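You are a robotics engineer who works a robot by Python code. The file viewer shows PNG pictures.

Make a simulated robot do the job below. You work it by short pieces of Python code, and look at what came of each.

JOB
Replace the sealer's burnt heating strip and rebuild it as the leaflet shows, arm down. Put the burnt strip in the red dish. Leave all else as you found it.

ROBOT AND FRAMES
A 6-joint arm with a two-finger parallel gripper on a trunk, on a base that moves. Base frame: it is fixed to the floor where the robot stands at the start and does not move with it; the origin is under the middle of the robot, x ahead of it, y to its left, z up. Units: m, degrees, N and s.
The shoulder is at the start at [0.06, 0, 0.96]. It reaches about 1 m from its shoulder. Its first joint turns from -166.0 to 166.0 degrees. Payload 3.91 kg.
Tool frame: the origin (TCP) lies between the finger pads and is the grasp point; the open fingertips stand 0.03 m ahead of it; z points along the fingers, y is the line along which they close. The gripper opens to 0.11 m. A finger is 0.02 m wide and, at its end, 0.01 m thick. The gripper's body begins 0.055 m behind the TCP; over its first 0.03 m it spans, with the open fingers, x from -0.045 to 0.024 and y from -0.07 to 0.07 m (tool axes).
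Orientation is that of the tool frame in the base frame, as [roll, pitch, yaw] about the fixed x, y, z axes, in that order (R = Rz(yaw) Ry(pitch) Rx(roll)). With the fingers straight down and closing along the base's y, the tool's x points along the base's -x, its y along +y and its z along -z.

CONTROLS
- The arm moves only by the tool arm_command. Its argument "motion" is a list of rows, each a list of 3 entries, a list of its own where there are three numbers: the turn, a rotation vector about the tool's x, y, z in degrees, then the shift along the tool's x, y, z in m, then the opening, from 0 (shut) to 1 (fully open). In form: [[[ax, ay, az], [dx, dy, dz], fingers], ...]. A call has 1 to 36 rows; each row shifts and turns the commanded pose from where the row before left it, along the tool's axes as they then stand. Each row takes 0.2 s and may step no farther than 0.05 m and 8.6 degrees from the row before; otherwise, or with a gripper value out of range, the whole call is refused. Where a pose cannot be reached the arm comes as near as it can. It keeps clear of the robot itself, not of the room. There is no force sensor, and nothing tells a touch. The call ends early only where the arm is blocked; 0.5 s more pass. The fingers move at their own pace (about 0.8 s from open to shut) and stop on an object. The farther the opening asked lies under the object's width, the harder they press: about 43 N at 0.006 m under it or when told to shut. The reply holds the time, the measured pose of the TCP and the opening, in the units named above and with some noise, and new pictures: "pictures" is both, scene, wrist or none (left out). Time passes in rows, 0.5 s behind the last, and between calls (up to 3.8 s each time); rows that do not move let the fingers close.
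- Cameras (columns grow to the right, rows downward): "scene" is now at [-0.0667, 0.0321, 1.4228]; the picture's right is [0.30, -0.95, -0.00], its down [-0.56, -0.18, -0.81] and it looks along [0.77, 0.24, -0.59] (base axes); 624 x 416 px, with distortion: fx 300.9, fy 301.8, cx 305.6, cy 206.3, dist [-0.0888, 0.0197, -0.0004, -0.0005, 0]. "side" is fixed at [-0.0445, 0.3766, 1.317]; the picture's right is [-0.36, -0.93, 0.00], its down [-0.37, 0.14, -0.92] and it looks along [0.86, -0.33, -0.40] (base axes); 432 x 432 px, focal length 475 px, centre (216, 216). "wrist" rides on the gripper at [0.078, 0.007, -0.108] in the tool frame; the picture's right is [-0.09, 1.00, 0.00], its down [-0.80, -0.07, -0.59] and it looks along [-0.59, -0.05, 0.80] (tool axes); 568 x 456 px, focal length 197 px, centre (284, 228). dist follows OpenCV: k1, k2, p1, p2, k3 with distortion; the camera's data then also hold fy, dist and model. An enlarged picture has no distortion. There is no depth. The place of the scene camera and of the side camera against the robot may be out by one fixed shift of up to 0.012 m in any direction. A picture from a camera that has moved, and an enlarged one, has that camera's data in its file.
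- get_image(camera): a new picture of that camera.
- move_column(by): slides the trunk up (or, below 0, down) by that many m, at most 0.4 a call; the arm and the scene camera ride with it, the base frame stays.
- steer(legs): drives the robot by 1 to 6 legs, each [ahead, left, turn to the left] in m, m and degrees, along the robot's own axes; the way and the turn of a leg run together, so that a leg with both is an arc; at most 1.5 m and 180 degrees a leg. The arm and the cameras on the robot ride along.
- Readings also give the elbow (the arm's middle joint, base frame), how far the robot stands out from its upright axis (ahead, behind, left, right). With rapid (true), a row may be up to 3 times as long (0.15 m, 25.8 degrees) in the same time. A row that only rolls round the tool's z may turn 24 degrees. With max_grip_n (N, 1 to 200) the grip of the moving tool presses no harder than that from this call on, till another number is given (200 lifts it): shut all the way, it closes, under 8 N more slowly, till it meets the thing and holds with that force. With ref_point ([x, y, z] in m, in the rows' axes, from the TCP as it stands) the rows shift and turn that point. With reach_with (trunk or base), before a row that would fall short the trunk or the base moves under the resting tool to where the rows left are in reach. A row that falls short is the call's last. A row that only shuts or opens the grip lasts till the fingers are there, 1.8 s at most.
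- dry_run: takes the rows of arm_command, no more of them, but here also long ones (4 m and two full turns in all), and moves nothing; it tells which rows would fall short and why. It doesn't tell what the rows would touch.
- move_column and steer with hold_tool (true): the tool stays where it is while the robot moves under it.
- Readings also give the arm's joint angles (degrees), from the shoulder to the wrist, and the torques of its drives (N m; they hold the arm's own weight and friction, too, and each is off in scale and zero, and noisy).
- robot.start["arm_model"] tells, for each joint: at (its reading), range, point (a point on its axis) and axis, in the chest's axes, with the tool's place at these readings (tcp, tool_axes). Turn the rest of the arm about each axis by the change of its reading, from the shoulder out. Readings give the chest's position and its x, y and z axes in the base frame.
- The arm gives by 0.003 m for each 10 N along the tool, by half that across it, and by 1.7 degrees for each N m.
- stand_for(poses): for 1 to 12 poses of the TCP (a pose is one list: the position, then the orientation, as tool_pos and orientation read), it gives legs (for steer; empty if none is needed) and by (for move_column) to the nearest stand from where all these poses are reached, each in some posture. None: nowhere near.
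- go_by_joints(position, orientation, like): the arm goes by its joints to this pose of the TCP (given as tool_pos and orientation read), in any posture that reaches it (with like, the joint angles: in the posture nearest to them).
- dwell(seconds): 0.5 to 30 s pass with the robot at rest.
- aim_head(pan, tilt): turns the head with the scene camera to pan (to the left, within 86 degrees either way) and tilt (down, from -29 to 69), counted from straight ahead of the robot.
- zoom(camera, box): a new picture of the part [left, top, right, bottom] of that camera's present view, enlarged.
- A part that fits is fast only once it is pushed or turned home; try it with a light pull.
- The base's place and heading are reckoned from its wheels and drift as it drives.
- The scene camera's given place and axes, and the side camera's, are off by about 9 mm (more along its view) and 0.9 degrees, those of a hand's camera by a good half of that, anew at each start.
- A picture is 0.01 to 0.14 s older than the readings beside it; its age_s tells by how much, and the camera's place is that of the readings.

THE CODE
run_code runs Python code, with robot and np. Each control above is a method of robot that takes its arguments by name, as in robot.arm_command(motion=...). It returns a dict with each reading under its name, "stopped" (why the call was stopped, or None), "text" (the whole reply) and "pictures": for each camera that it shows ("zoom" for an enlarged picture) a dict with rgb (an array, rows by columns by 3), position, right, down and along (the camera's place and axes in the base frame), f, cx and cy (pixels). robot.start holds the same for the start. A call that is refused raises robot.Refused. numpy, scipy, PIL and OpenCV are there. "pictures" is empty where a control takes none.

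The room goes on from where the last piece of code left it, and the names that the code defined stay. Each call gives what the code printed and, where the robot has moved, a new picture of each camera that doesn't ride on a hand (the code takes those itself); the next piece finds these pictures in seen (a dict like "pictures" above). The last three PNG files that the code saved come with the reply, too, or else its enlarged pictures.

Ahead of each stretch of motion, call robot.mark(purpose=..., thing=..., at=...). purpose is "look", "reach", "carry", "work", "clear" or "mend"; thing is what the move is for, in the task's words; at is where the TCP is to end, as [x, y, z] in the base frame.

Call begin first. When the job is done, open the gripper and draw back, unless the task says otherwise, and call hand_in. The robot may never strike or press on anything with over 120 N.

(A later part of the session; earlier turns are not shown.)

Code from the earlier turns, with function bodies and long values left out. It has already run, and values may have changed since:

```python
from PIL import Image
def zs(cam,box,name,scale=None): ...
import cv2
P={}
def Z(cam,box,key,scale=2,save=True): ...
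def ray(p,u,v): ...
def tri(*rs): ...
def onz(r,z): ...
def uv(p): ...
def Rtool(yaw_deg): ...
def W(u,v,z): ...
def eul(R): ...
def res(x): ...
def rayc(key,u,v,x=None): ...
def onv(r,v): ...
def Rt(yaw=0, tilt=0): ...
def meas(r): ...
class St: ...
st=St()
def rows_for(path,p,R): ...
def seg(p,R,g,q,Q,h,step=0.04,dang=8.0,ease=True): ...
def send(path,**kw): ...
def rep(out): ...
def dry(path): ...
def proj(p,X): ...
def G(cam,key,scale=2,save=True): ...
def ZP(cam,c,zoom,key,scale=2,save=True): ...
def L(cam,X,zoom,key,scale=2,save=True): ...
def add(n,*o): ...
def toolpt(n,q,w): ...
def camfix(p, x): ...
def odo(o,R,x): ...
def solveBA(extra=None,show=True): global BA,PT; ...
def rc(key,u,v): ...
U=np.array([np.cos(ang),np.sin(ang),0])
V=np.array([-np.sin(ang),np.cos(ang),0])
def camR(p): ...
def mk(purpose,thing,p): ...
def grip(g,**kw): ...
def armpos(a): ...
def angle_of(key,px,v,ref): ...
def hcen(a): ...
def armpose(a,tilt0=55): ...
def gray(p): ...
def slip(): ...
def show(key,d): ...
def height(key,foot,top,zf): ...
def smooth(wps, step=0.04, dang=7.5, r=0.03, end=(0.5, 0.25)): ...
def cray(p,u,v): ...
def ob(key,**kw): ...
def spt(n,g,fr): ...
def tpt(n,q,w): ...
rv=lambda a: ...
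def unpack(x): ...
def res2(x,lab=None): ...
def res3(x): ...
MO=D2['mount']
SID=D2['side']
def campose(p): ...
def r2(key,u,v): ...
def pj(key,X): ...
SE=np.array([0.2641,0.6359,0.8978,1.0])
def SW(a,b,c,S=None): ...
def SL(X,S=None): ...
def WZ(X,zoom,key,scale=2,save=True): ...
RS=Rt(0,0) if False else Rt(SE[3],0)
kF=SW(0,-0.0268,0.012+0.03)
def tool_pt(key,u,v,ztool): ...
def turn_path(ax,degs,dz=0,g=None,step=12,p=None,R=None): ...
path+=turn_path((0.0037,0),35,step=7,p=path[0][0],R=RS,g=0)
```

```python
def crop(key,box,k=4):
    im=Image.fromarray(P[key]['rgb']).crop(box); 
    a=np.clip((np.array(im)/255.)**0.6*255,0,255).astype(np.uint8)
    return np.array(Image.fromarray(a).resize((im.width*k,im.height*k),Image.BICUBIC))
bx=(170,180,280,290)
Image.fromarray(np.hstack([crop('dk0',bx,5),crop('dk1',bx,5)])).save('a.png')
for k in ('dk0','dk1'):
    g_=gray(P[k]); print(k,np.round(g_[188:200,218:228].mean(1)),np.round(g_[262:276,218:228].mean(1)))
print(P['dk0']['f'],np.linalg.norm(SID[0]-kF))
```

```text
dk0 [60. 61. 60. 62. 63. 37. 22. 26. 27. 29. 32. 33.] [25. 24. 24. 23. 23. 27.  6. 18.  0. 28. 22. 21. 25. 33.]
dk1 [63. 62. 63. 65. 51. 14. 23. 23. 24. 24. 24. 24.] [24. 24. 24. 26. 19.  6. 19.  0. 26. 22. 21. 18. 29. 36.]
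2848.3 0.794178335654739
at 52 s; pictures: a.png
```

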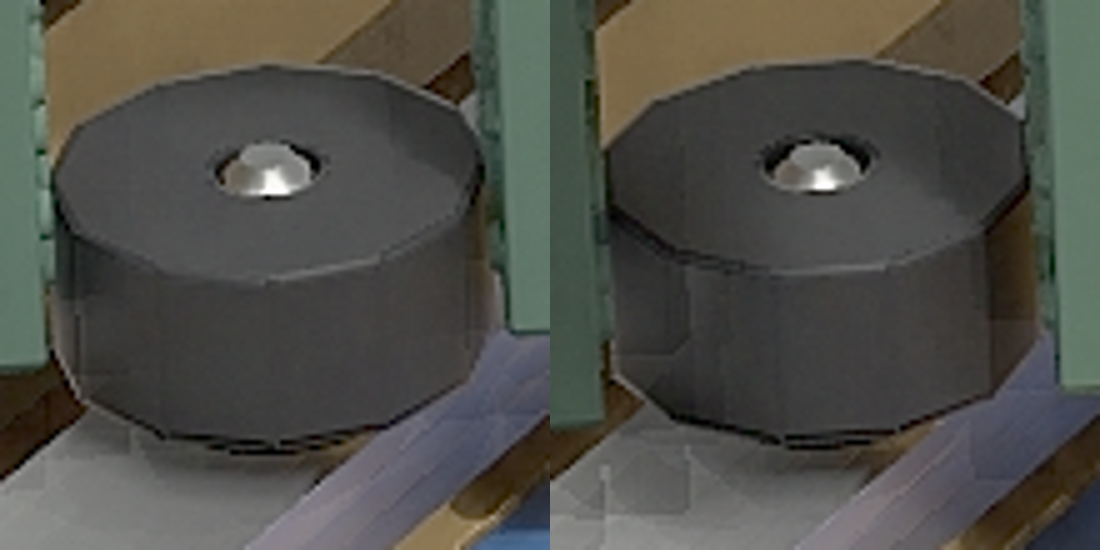

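```python
from scipy.ndimage import map_coordinates,gaussian_filter
def lg(p,sig=1.0):
    a=np.sqrt(p['rgb'].astype(np.float32)/255.+0.003)
    return gaussian_filter(a,(sig,sig,0))
def pjt(p,X):   # tool-frame points -> pixel (unscaled)
    c=(X-MO[0])@MO[1]; return np.stack([p['f']*c[...,0]/c[...,2]+p['cx']-0.5,p['f']*c[...,1]/c[...,2]+p['cy']-0.5],-1)
def samp(a,q):
    return np.stack([map_coordinates(a[...,c],[q[...,1],q[...,0]],order=1,mode='nearest') for c in range(3)],-1)
def fit_cyl(key,r,ztop,zbot,c0=(0,0),rng=0.008,d=0.0005,draw=None,arc=75,rb=None):
    # upright cylinder in the tool frame (z down): far rim of the top and near rim of the bottom
    p=P[key]; a=lg(p); th=np.radians(np.linspace(-arc,arc,41)); rb=r if rb is None else rb
    n=np.r_[np.c_[-np.cos(th),np.sin(th),0*th],np.c_[np.cos(th),np.sin(th),0*th]]
    base=n*np.r_[np.full(41,r),np.full(41,rb)][:,None]; base[:41,2]=ztop; base[41:,2]=zbot
    c=np.array(c0,float)
    for R_,N in ((rng,int(rng/0.0003)*2+1),(0.0004,17)):
        gx,gy=np.meshgrid(np.linspace(-R_,R_,N)+c[0],np.linspace(-R_,R_,N)+c[1]); C=np.c_[gx.ravel(),gy.ravel(),0*gx.ravel()]
        X=C[:,None]+base[None]
        e=np.linalg.norm(samp(a,pjt(p,X+n*d))-samp(a,pjt(p,X-n*d)),axis=-1)
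        sc=np.sqrt(e).mean(1); c=C[np.argmax(sc),:2]
    if draw:
        im=cv2.resize((np.clip((p['rgb']/255.)**0.7,0,1)*255).astype(np.uint8),None,fx=1.5,fy=1.5,interpolation=cv2.INTER_CUBIC)
        for q in pjt(p,base+np.r_[c,0]): cv2.circle(im,(int((q[0]+.5)*1.5),int((q[1]+.5)*1.5)),1,(255,255,0),-1)
        Image.fromarray(im).save(draw)
    return c,sc.max()
for k in ('kF0','kF1','kF3','kF4','kF5'): print(k,fit_cyl(k,0.0118,0.0205,0.0312,draw='a.png' if k=='kF0' else None))
print(tool_pt('kF5',563,411,0.0195))
grip(0.31)
WZ(st.p-[0,0,0.024],5,'k0',save=False); c,s_=fit_cyl('k0',0.0118,0.0225,0.033,draw='b.png'); print(c,s_)
```

```text
kF0 (array([ 0.0025, -0.0016]), np.float32(0.4778251))
kF1 (array([ 0.0028, -0.0003]), np.float32(0.48168558))
kF3 (array([0.0035, 0.0001]), np.float32(0.5273523))
kF4 (array([0.005, 0.   ]), np.float32(0.48725867))
kF5 (array([0.0059, 0.0003]), np.float32(0.5355218))
[0.0066 0.0001 0.0195]
t 52.5 uvz [0.2545 0.6071 0.9416] err mm [-3.   0.4 -1.7] deg [-0.18 -0.26  0.11] w 0.0336 tq [0.01, -16.27, 0.94, -7.95, -0.94, 0.08, 0.0] chest 0.9599
[0.0058 0.0026] 0.5419836
at 52 s; pictures: scene, side, a.png, b.png
```

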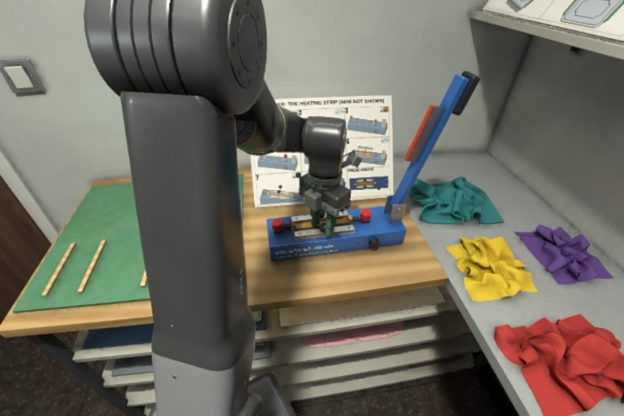

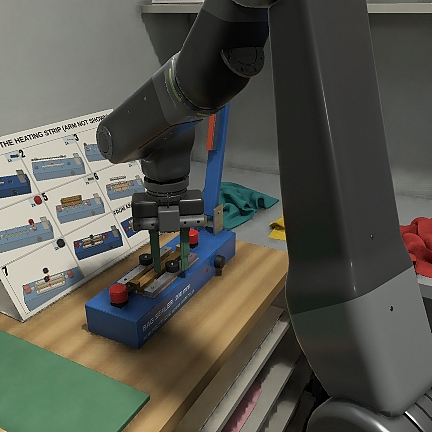

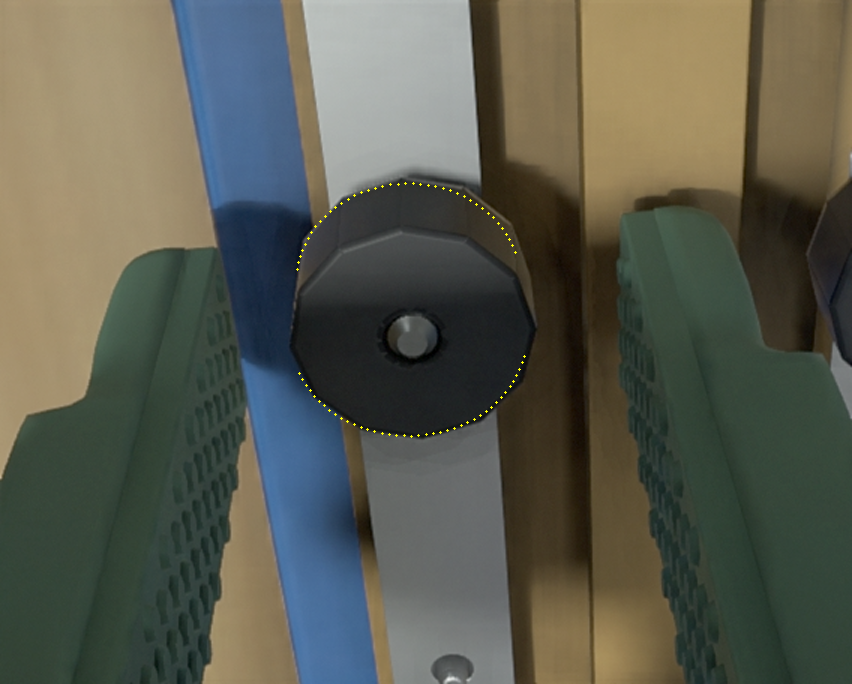

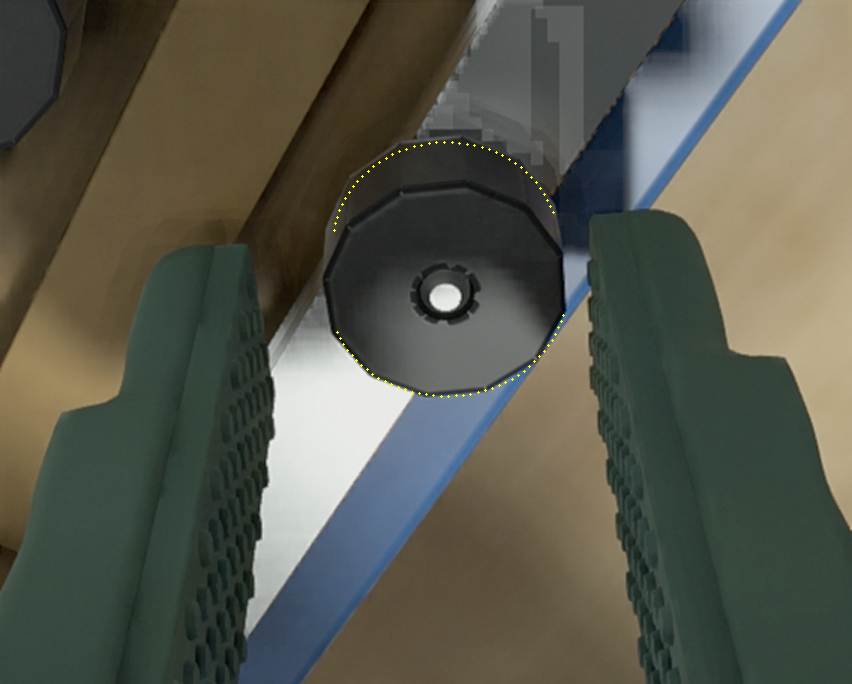

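```python
def yaw_of(R):
    x=-R[:,0]; return np.degrees(np.arctan2(x@V,x@U))
def roll(deg,g=None,dz=0,step=23.5,**kw):
    # CCW from above is positive; pure roll rows
    g=st.g if g is None else g; n=int(np.ceil(abs(deg)/step)); 
    return send([(st.p+np.array([0,0,dz*t]),rv([0,0,np.radians(deg*t)])@st.R,g) for t in np.arange(1,n+1)/n],**kw)
cF=W(0.263,0.6076,0.9402)
mk('work',"the front knob",cF)
send(seg(st.p,st.R,st.g,cF,Rt(200,0),st.g))
WZ(st.p-[0,0,0.024],5,'k1',save=False); c1,_=fit_cyl('k1',0.012,0.0205,0.0315,draw='a.png'); print(c1)
roll(-180)
WZ(st.p-[0,0,0.024],5,'k2',save=False); c2,_=fit_cyl('k2',0.012,0.0205,0.0315,draw='b.png'); print(c2,'axis',(c1+c2)/2,'offset',(c2-c1)/2)
print(st.last['joint angles'])
```

```text
t 53.3 uvz [0.2611 0.6082 0.9368] err mm [-1.9  0.6 -3.4] deg [ 0.13 -0.06 -0.09] w 0.0336 tq [-0.08, -16.8, 1.02, -7.58, -0.95, -0.12, 0.05] chest 0.9599
[0.0001 0.    ]
t 55.3 uvz [0.2624 0.6091 0.9389] err mm [-0.6  1.5 -1.3] deg [-0.29  0.21 -0.19] w 0.0336 tq [-0.86, -17.08, 0.97, -7.22, -0.89, -0.03, -0.01] chest 0.9599
[0.0015 0.0009] axis [0.0008 0.0005] offset [0.0007 0.0005]
[44.4, 28.5, 0.0, 90.2, 0.0, 61.6, 47.5]
at 55 s; pictures: scene, side, a.png, b.png
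```

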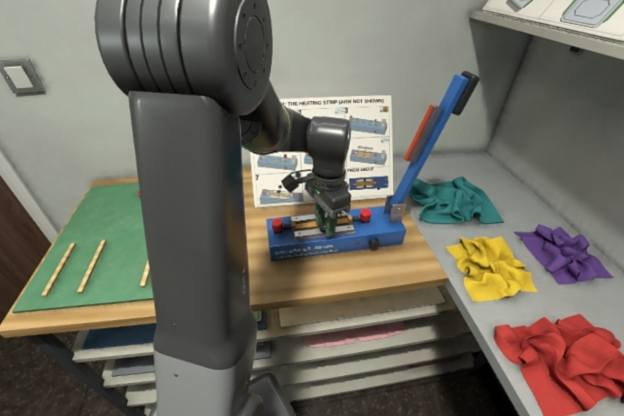

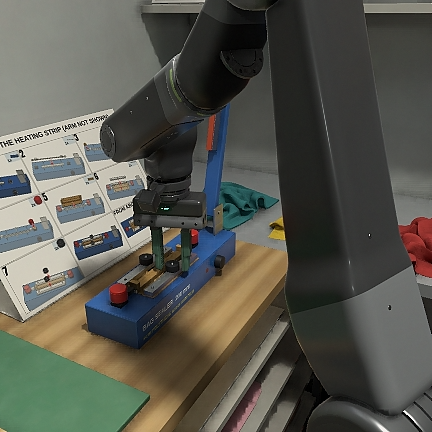

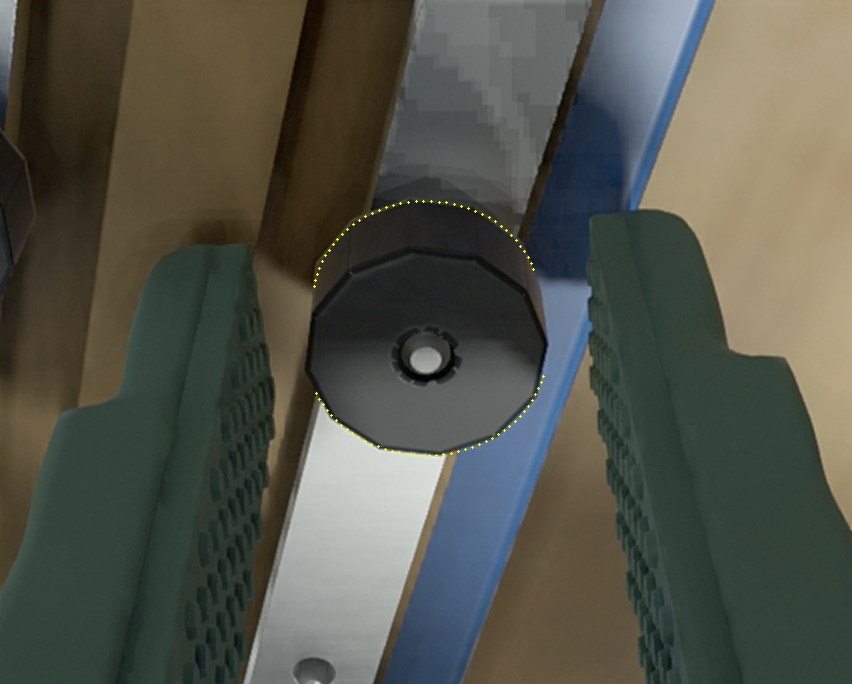

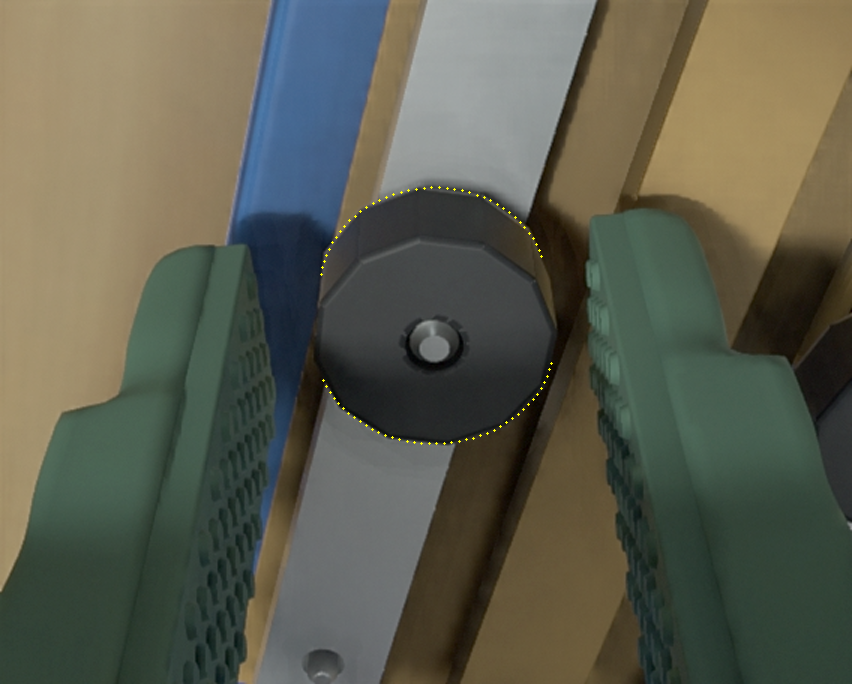

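```python
cF=W(0.2622,0.6078,0.9402)
send([(cF,Rt(12,0),st.g)]+[(cF,Rt(y,0),st.g) for y in (-11,-34,-57,-75,-85)])
WZ(st.p-[0,0,0.024],5,'k1',save=False); print(fit_cyl('k1',0.012,0.0205,0.0315))
grip(0,max_grip_n=15)
WZ(st.p-[0,0,0.024],5,'k2',save=False); print(fit_cyl('k2',0.012,0.0205,0.0315,draw='a.png'))
def stroke(y0,y1,dz):
    p=st.p+np.array([0,0,dz]); n=int(np.ceil(abs(y1-y0-np.sign(y1-y0)*16)/23.5)); s=np.sign(y1-y0)
    ys=list(np.linspace(y0+8*s,y1-8*s,n+1))+[y1]
    return send([(p,Rt(y,0),st.g) for y in ys])
stroke(-85,230,0.003)
WZ(st.p-[0,0,0.024],5,'k3',save=False); print(fit_cyl('k3',0.012,0.0205,0.0315,draw='b.png'))
L('side',W(0.267,0.62,0.92),6,'dk2')
```

```text
t 57.0 uvz [0.2604 0.608  0.9405] err mm [-1.8  0.2  0.3] deg [-0.1  -0.01 -0.29] w 0.0336 tq [-0.11, -16.35, 0.98, -7.8, -0.9, 0.02, -0.01] chest 0.9599
(array([0.0008, 0.0011]), np.float32(0.6153359))
t 58.5 uvz [0.2621 0.6078 0.9389] err mm [-0.1 -0.  -1.3] deg [-0.22  0.18  0.21] w 0.0236 tq [-0.92, -17.04, 1.08, -7.73, -0.5, 0.39, -0.02] chest 0.96
(array([ 0.0011, -0.0001]), np.float32(0.5884979))
t 61.9 uvz [0.2607 0.608  0.9394] err mm [-1.5  0.2 -3.8] deg [-0.21 -0.09  0.01] w 0.0236 tq [-1.39, -20.29, 0.96, -9.17, -0.94, 0.14, 0.05] chest 0.9599
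(array([0.0011, 0.0001]), np.float32(0.54138315))
at 62 s; pictures: scene, side, a.png, b.png, dk2.png
```

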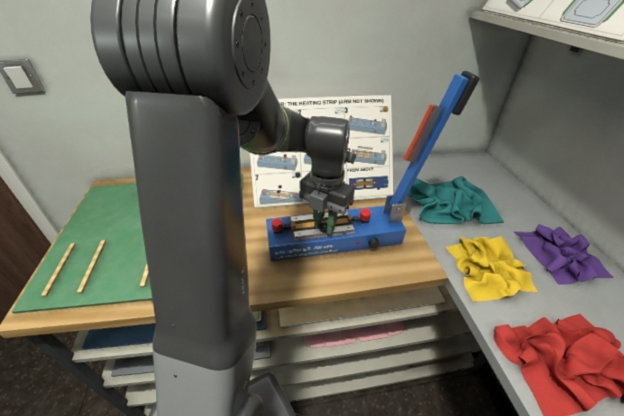

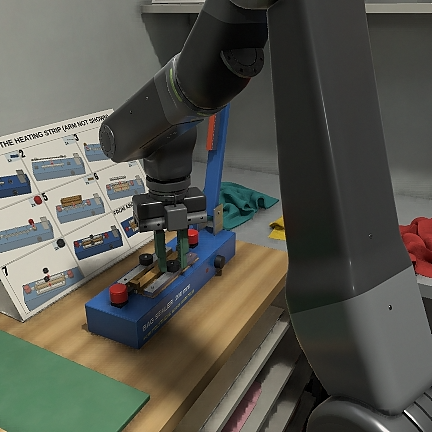

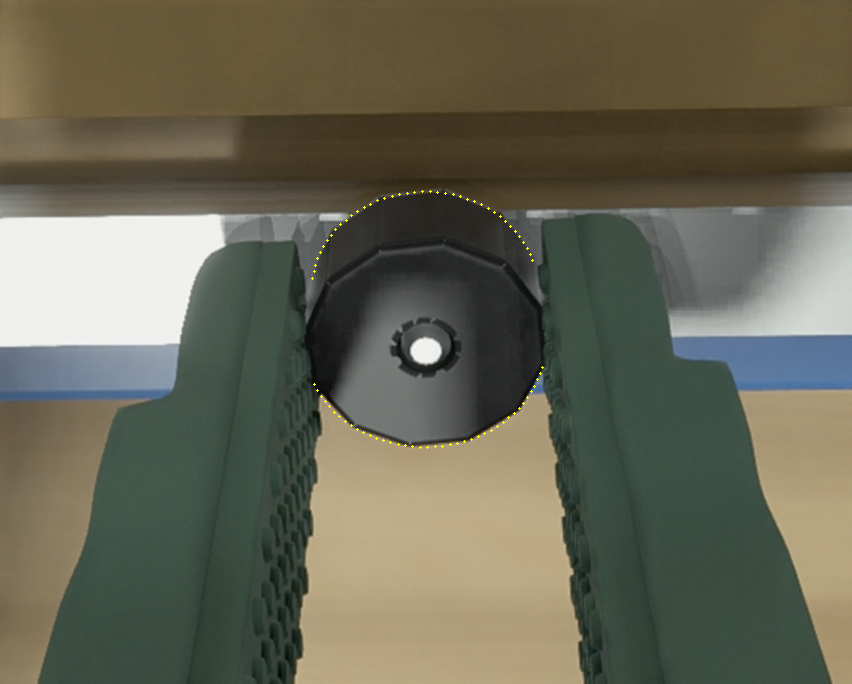

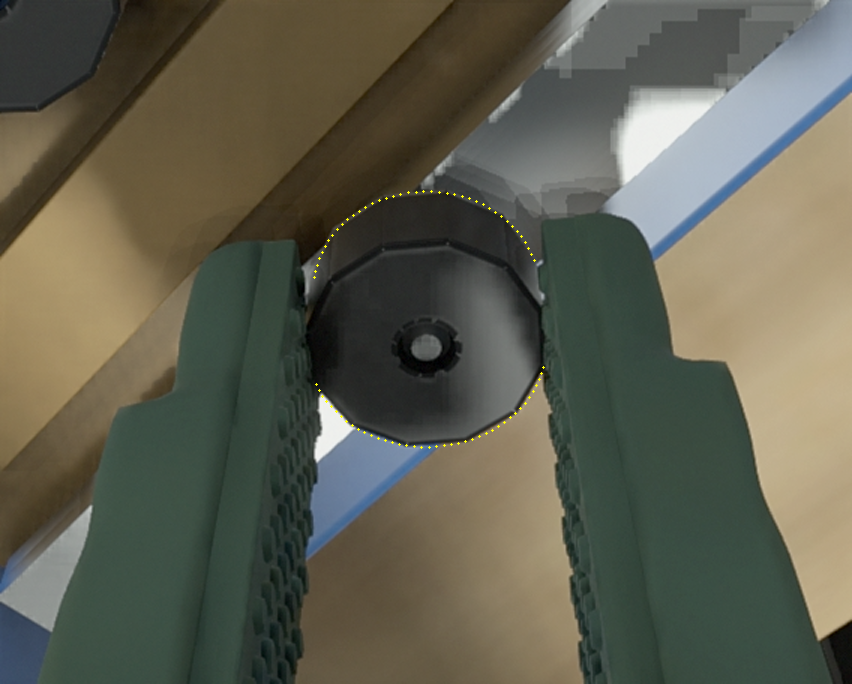

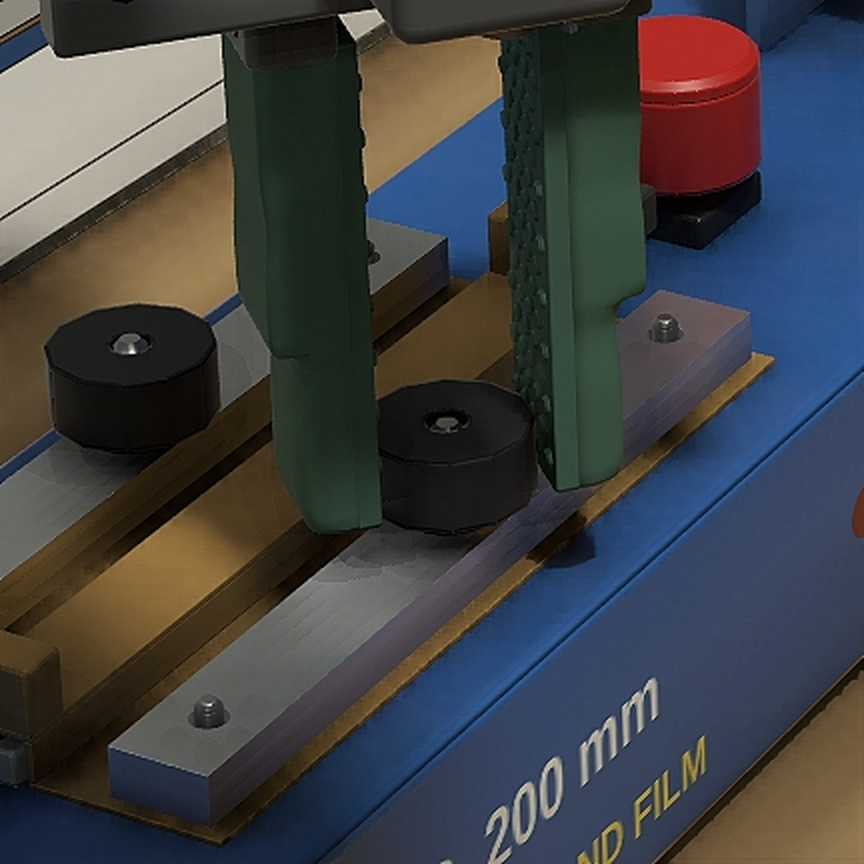

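```python
def windback(y0,y1,p,g=0.31):
    grip(g)
    n=int(np.ceil(abs(y1-y0-np.sign(y1-y0)*16)/23.5)); s=np.sign(y1-y0)
    ys=list(np.linspace(y0+8*s,y1-8*s,n+1))+[y1]
    return send([(p,Rt(y,0),g) for y in ys])
cF=cF+[0,0,0.0007]
windback(230,-100,cF)
grip(0)
stroke(-100,230,0.003)
WZ(st.p-[0,0,0.024],5,'k3',save=False); print(fit_cyl('k3',0.012,0.0205,0.0315,draw='b.png'))
L('side',W(0.267,0.62,0.92),6,'dk3')
```

```text
t 62.7 uvz [0.2605 0.6099 0.9431] err mm [-1.7  2.1 -0.1] deg [-0.28 -0.03  0.31] w 0.0337 tq [0.05, -16.37, 1.07, -8.0, -0.96, 0.05, 0.09] chest 0.9601
t 66.3 uvz [0.2618 0.609  0.9402] err mm [-0.4  1.2 -0.7] deg [-0.18  0.13 -0.49] w 0.0337 tq [-0.11, -16.53, 1.01, -7.83, -1.0, -0.09, 0.0] chest 0.96
t 67.7 uvz [0.2623 0.6088 0.9398] err mm [ 0.1  1.  -1.1] deg [-0.31 -0.05  0.01] w 0.0239 tq [-0.92, -17.22, 1.09, -7.54, -0.61, 0.19, 0.05] chest 0.96
t 71.3 uvz [0.262  0.6086 0.9398] err mm [-0.2  0.8 -4.1] deg [-0.19 -0.23  0.21] w 0.0237 tq [-1.19, -18.55, 1.14, -7.27, -0.91, 0.74, 0.04] chest 0.96
(array([ 0.0004, -0.0001]), np.float32(0.5163885))
at 71 s; pictures: scene, side, b.png, dk3.png
```

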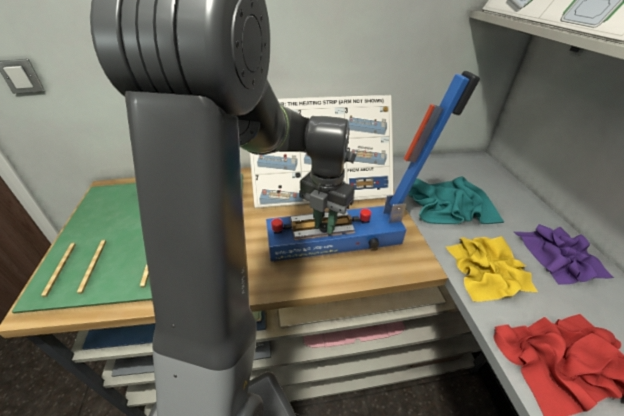

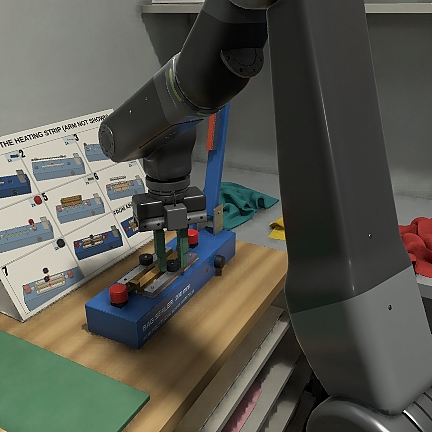

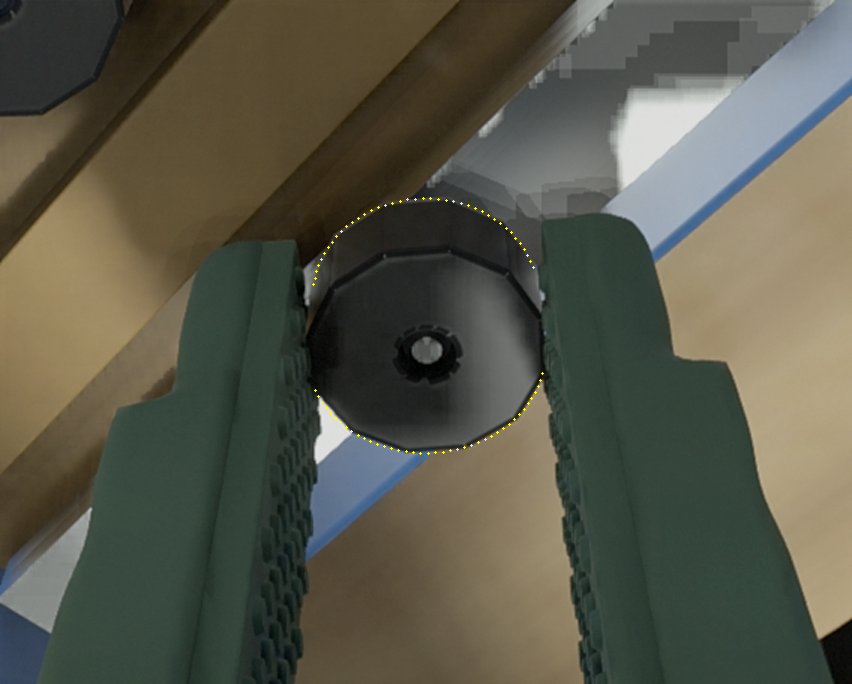

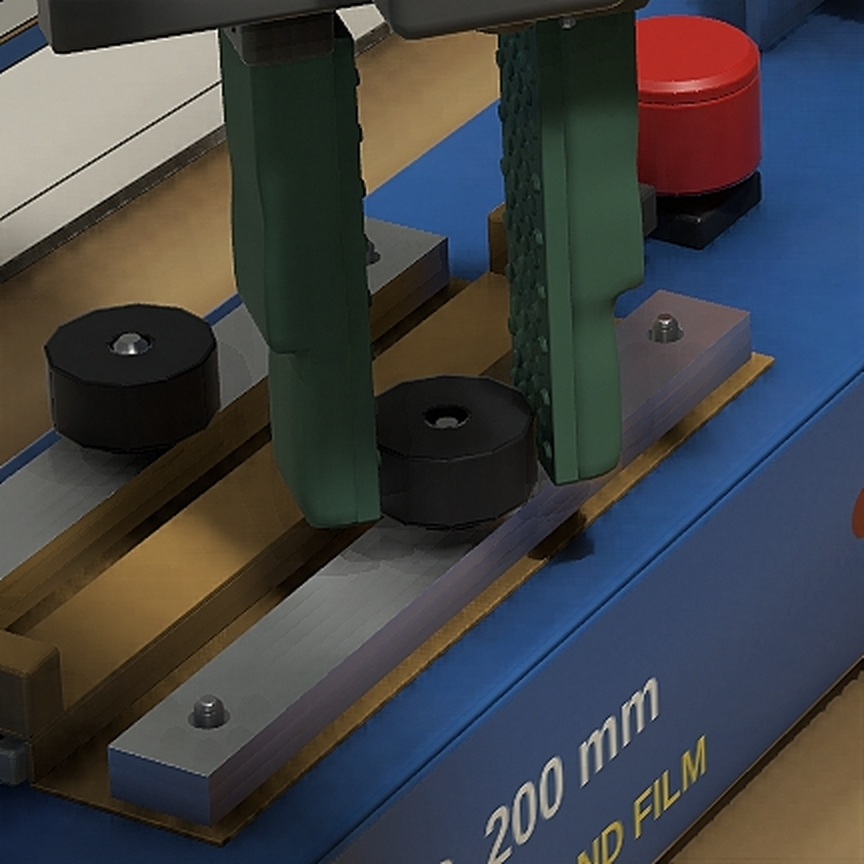

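```python
send(seg(st.p,st.R,0,st.p+[0,0,0.003],st.R,0,step=0.0016))
L('side',W(0.267,0.62,0.92),6,'dk4')
```

```text
t 71.8 uvz [0.262  0.6086 0.9399] err mm [-0.2  0.8 -7. ] deg [-0.19 -0.23  0.21] w 0.024 tq [-2.5, -22.31, 1.03, -8.89, -0.74, 1.18, 0.06] chest 0.9589
at 72 s; pictures: scene, side, dk4.png
```

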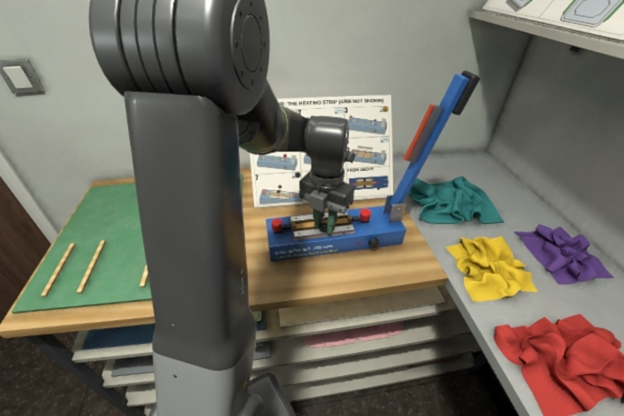

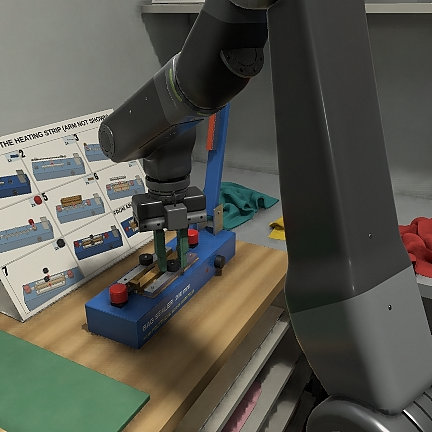

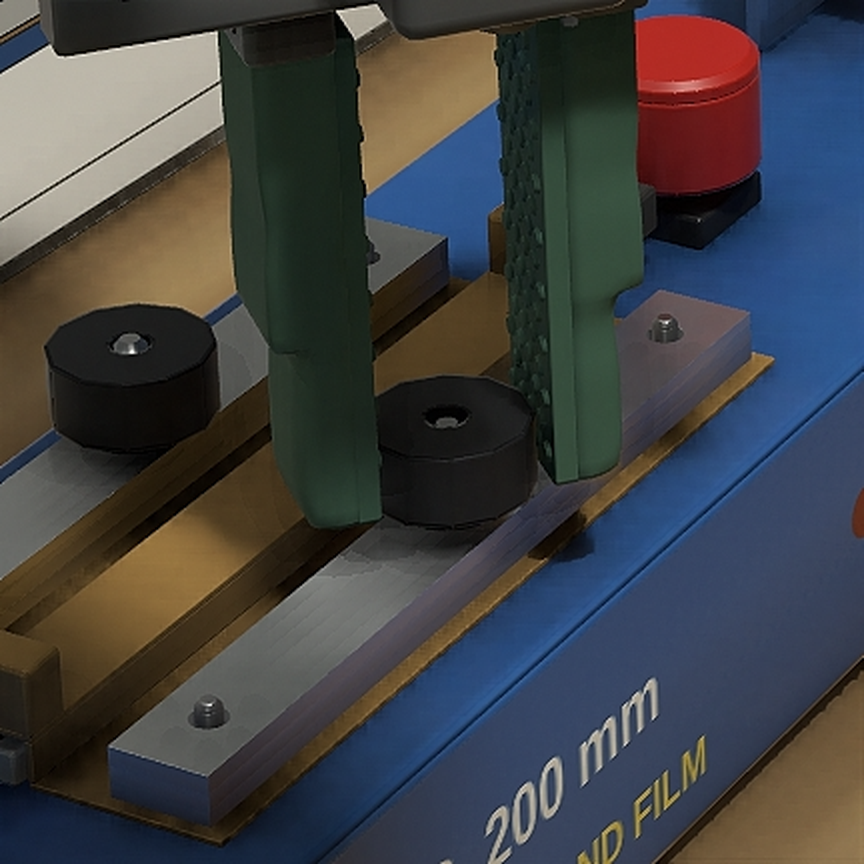

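```python
def toprow(key,c0=214,c1=232,r0=150,r1=200):
    a=P[key]['rgb'][r0:r1,c0:c1].astype(float); s=(a[...,0]-a[...,2]).mean(1)   # amber cover -> grey knob
    hi=np.median(s[:]); i=len(s)-1
    while i>0 and s[i]<12: i-=1
    return r0+i+(s[i]-12)/(s[i]-s[min(i+1,len(s)-1)]+1e-9)
print([round(toprow(k),2) for k in ('dk0','dk1','dk2','dk3','dk4')])
last=toprow('dk4'); turns=848
send([(st.p-[0,0,0.004],st.R,0)])
for i in range(3):
    cF=cF+[0,0,0.0007]
    windback(230,-100,cF); grip(0); stroke(-100,230,0.004); turns+=330
    L('side',W(0.267,0.62,0.92),6,'dk5'); t_=toprow('dk5'); print('turned',turns,'rise mm',(last-t_)*0.322)
    if (last-t_)*0.322>1.2 or st.last['stopped']: break
    last=t_
```

```text
[np.float64(193.12), np.float64(192.12), np.float64(189.86), np.float64(187.64), np.float64(187.62)]
t 72.2 uvz [0.2619 0.6086 0.94  ] err mm [-0.3  0.8 -2.9] deg [-0.18 -0.37  0.21] w 0.0239 tq [-2.52, -16.67, 1.04, -7.17, 0.12, 0.45, -0.02] chest 0.9595
t 72.9 uvz [0.2606 0.6086 0.9414] err mm [-1.6  0.8 -1.5] deg [-0.14 -0.01  0.11] w 0.0339 tq [0.18, -16.22, 0.91, -8.08, -1.0, 0.01, 0.03] chest 0.9606
t 76.5 uvz [0.2615 0.6072 0.9393] err mm [-0.7 -0.6 -2.3] deg [-0.3   0.05  0.21] w 0.0339 tq [0.08, -16.72, 1.06, -8.05, -1.0, 0.08, 0.01] chest 0.9606
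t 77.6 uvz [0.2612 0.6073 0.94  ] err mm [-1.  -0.5 -1.6] deg [0.   0.   0.11] w 0.0237 tq [-1.65, -16.93, 1.02, -9.12, -0.86, -0.4, 0.07] chest 0.9606
t 81.2 uvz [0.262  0.6094 0.9419] err mm [-0.2  1.6 -3.7] deg [-0.2  -0.09  0.21] w 0.0237 tq [0.04, -19.93, 1.03, -9.89, -1.45, -0.1, 0.08] chest 0.9606
turned 1178 rise mm 0.7028269230737425
t 82.0 uvz [0.2612 0.6082 0.9456] err mm [-1.   0.4 -0. ] deg [-0.2  -0.09  0.21] w 0.0337 tq [-0.04, -16.37, 1.05, -7.91, -0.94, 0.05, 0.02] chest 0.9607
t 85.7 uvz [0.2608 0.6083 0.9405] err mm [-1.4  0.5 -1.8] deg [-0.21 -0.06 -0.29] w 0.0337 tq [-0.42, -17.22, 1.04, -7.49, -1.02, 0.05, 0.03] chest 0.9606
t 87.0 uvz [0.261  0.6081 0.9405] err mm [-1.2  0.3 -1.8] deg [ 0.06 -0.21  0.11] w 0.0238 tq [-2.37, -17.55, 1.07, -7.0, -0.19, 0.3, 0.06] chest 0.9606
t 90.6 uvz [0.2602 0.6085 0.9447] err mm [-2.   0.7 -1.6] deg [ 0.09 -0.21 -0.09] w 0.0238 tq [-1.18, -17.21, 1.07, -7.07, -0.75, 0.2, 0.04] chest 0.9606
turned 1508 rise mm 2.8756238663090157
at 91 s; pictures: scene, side, dk5.png
```

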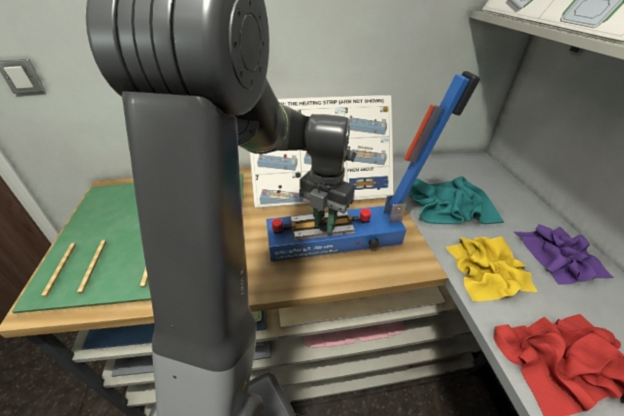

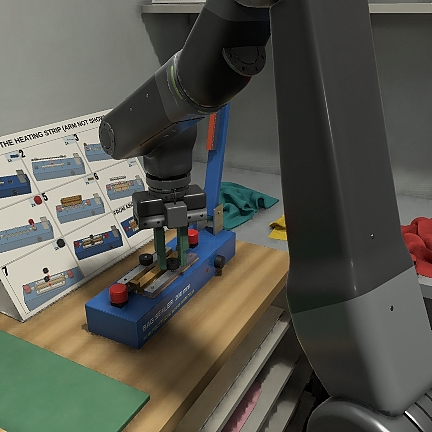

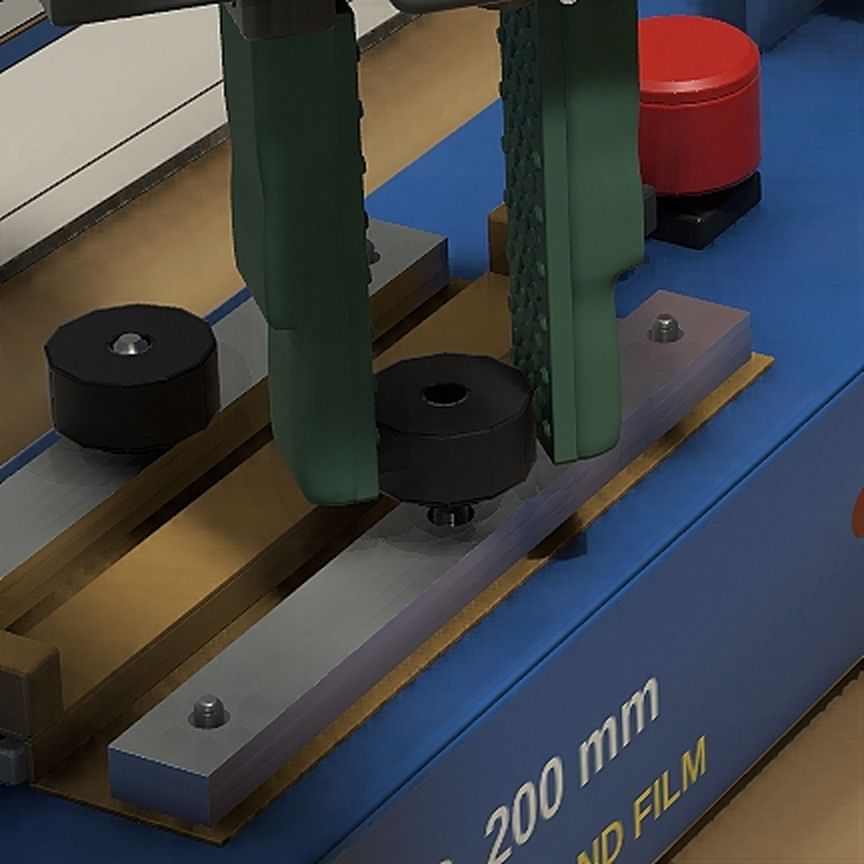

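```python
def ypath(wps,**kw):
    # waypoints (p, yaw, g); yaw may run past 180
    out=[]; y0=st.yaw; p0=st.p; g0=st.g
    full=[]; radii=[]
    r=kw.pop('r',0.03)
    for j,(p,y,g) in enumerate(wps):
        n=int(np.ceil(max(abs(y-y0),1)/150.))
        for t in np.arange(1,n+1)/n:
            full.append((p0+(p-p0)*t,Rt(y0+(y-y0)*t,0),g0+(g-g0)*t)); radii.append(r[j] if hasattr(r,'__len__') and j<len(r) else (0.03 if hasattr(r,'__len__') else r))
        y0,p0,g0=y,p,g
    st.yaw=wps[-1][1]
    return smooth(full,r=radii,**kw)
st.yaw=230
PARK={'kF':W(0.015,0.55,0),'kB':W(0.015,0.586,0),'cL':W(0.015,0.624,0),'cR':W(0.015,0.662,0),'nL':W(0.015,0.697,0),'nR':W(0.015,0.73,0)}
up=lambda z: np.array([0,0,z])
mk('carry',"the front knob",PARK['kF']+up(0.883))
p0=st.p.copy()
path=[(p0+up(z),st.R,0) for z in (0.003,0.008,0.016)]
send(path)
WZ(st.p-[0,0,0.03],5,'kF_up')
send(ypath([(p0+up(0.05),225,0),(PARK['kF']+up(0.985),100,0),(PARK['kF']+up(0.893),90,0)],dang=8.3,r=[0.02,0.05]))
WZ(st.p-[0,0,0.03],3,'b')
L('side',st.p-up(0.035),6,'c')
```

```text
t 91.6 uvz [0.2599 0.607  0.9621] err mm [-2.3 -0.8 -0.2] deg [ 0.09 -0.21 -0.09] w 0.0238 tq [0.1, -16.01, 1.05, -7.99, -0.96, 0.05, -0.01] chest 0.9606
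t 96.1 uvz [0.0108 0.5509 0.8945] err mm [-4.2  0.9  1.5] deg [-0.4  -0.1   0.21] w 0.0238 tq [-0.66, -12.47, 1.1, -6.22, -0.93, 0.03, 0.05] chest 0.9612
at 96 s; pictures: scene, side, kF_up.png, b.png, c.png
```

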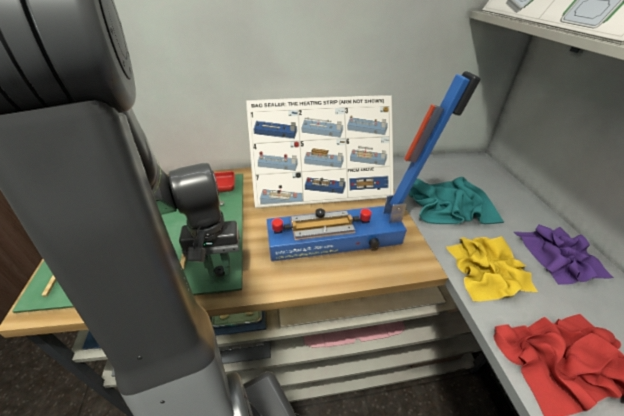

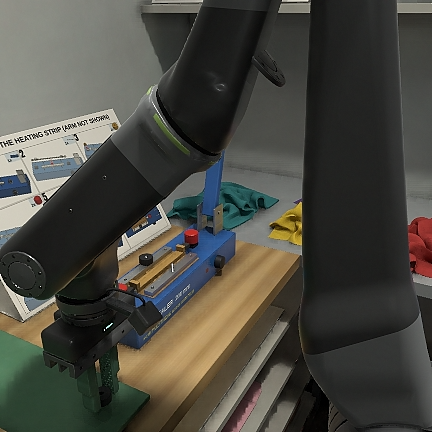

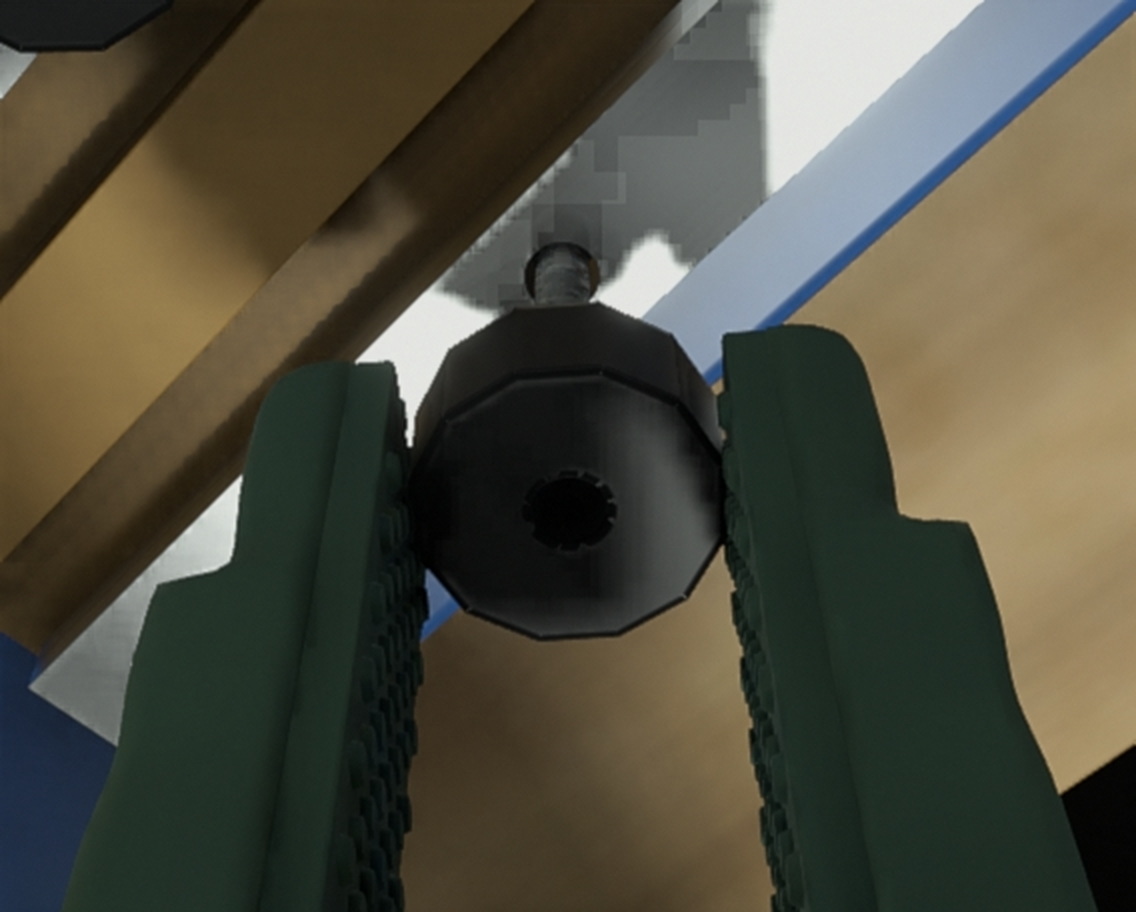

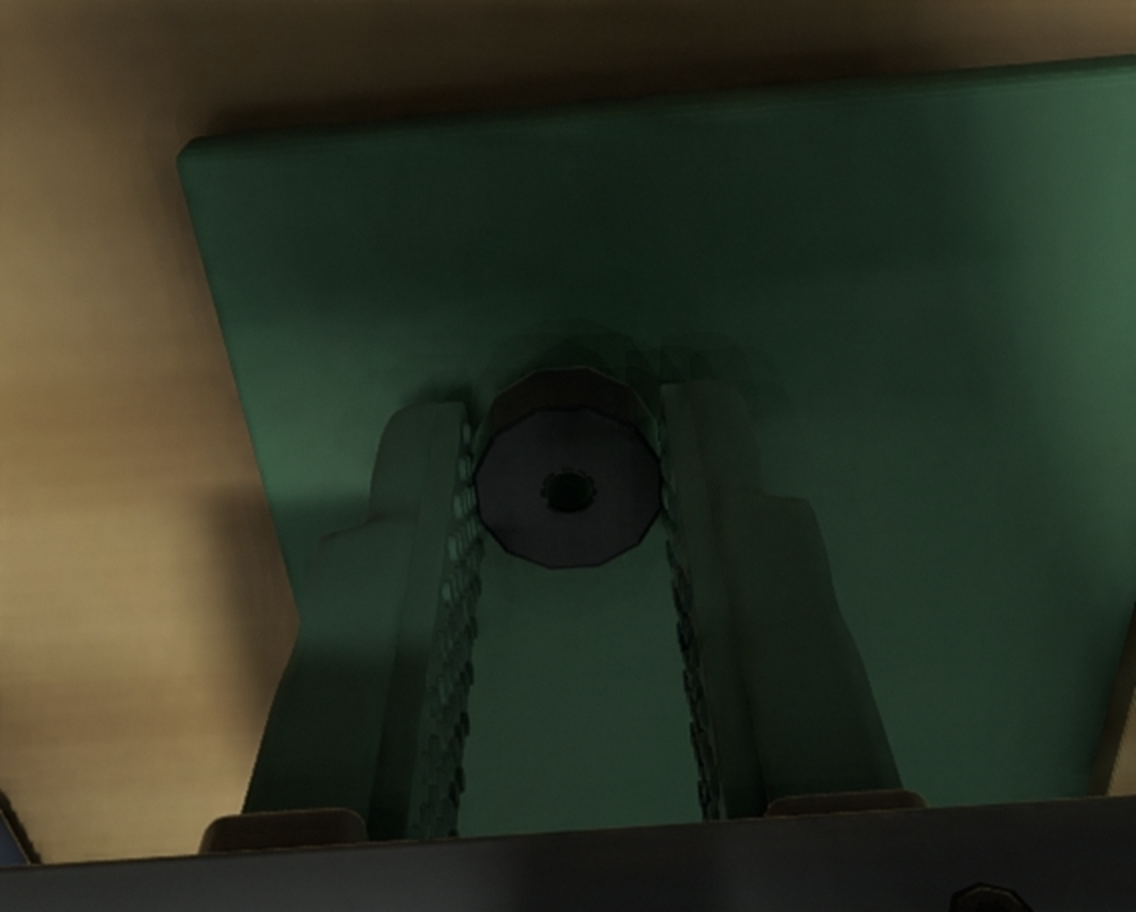

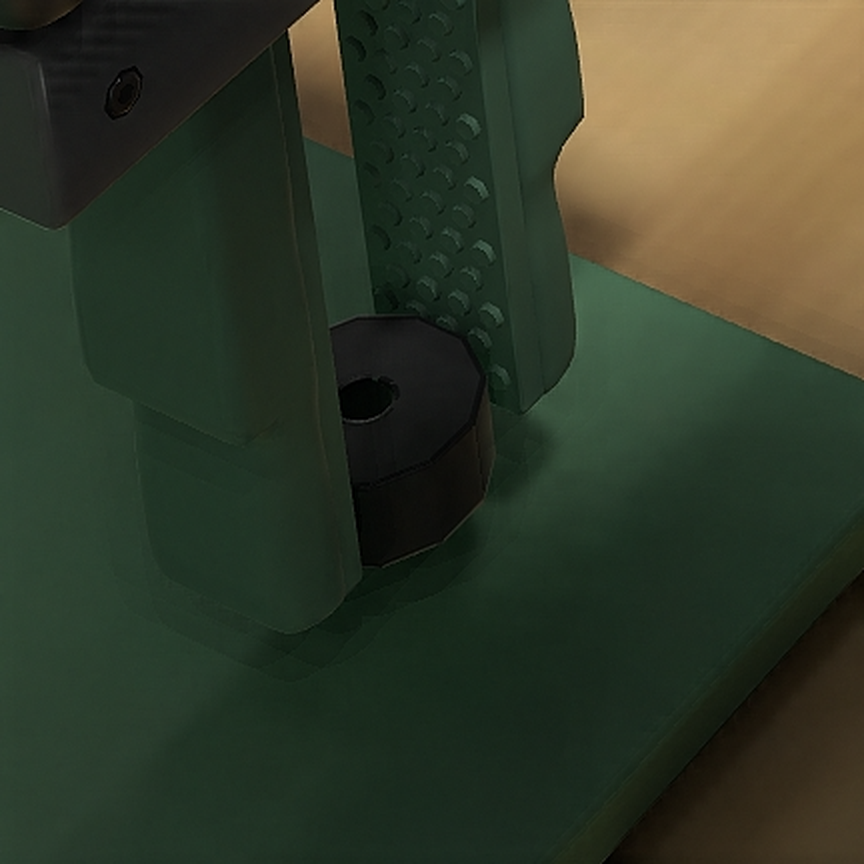

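```python
P['wm0']=P['b']; x_,e=tri(r2('wm0',183,160),r2('sd4',553,648)); print(uv(x_),e)
for z in ([0.889,0.886,0.884],[0.882]):
    send([(PARK['kF']+up(a),st.R,0) for a in z])
WZ(st.p-[0,0,0.03],3,'b')
L('side',st.p-up(0.025),6,'c')
```

```text
[0.0575 0.5099 0.855 ] [0.0004, 0.0004]
t 97.0 uvz [0.0107 0.5515 0.8837] err mm [-4.3  1.5 -0.3] deg [-0.4  -0.1   0.21] w 0.0238 tq [0.23, -11.22, 1.0, -5.7, -0.85, -0.02, 0.01] chest 0.9612
t 97.3 uvz [0.0108 0.5516 0.8837] err mm [-4.2  1.6  1.7] deg [-0.3  -0.1   0.21] w 0.0238 tq [-1.1, -10.8, 0.99, -3.96, -0.49, 0.12, 0.07] chest 0.9613
at 97 s; pictures: scene, side, b.png, c.png
```

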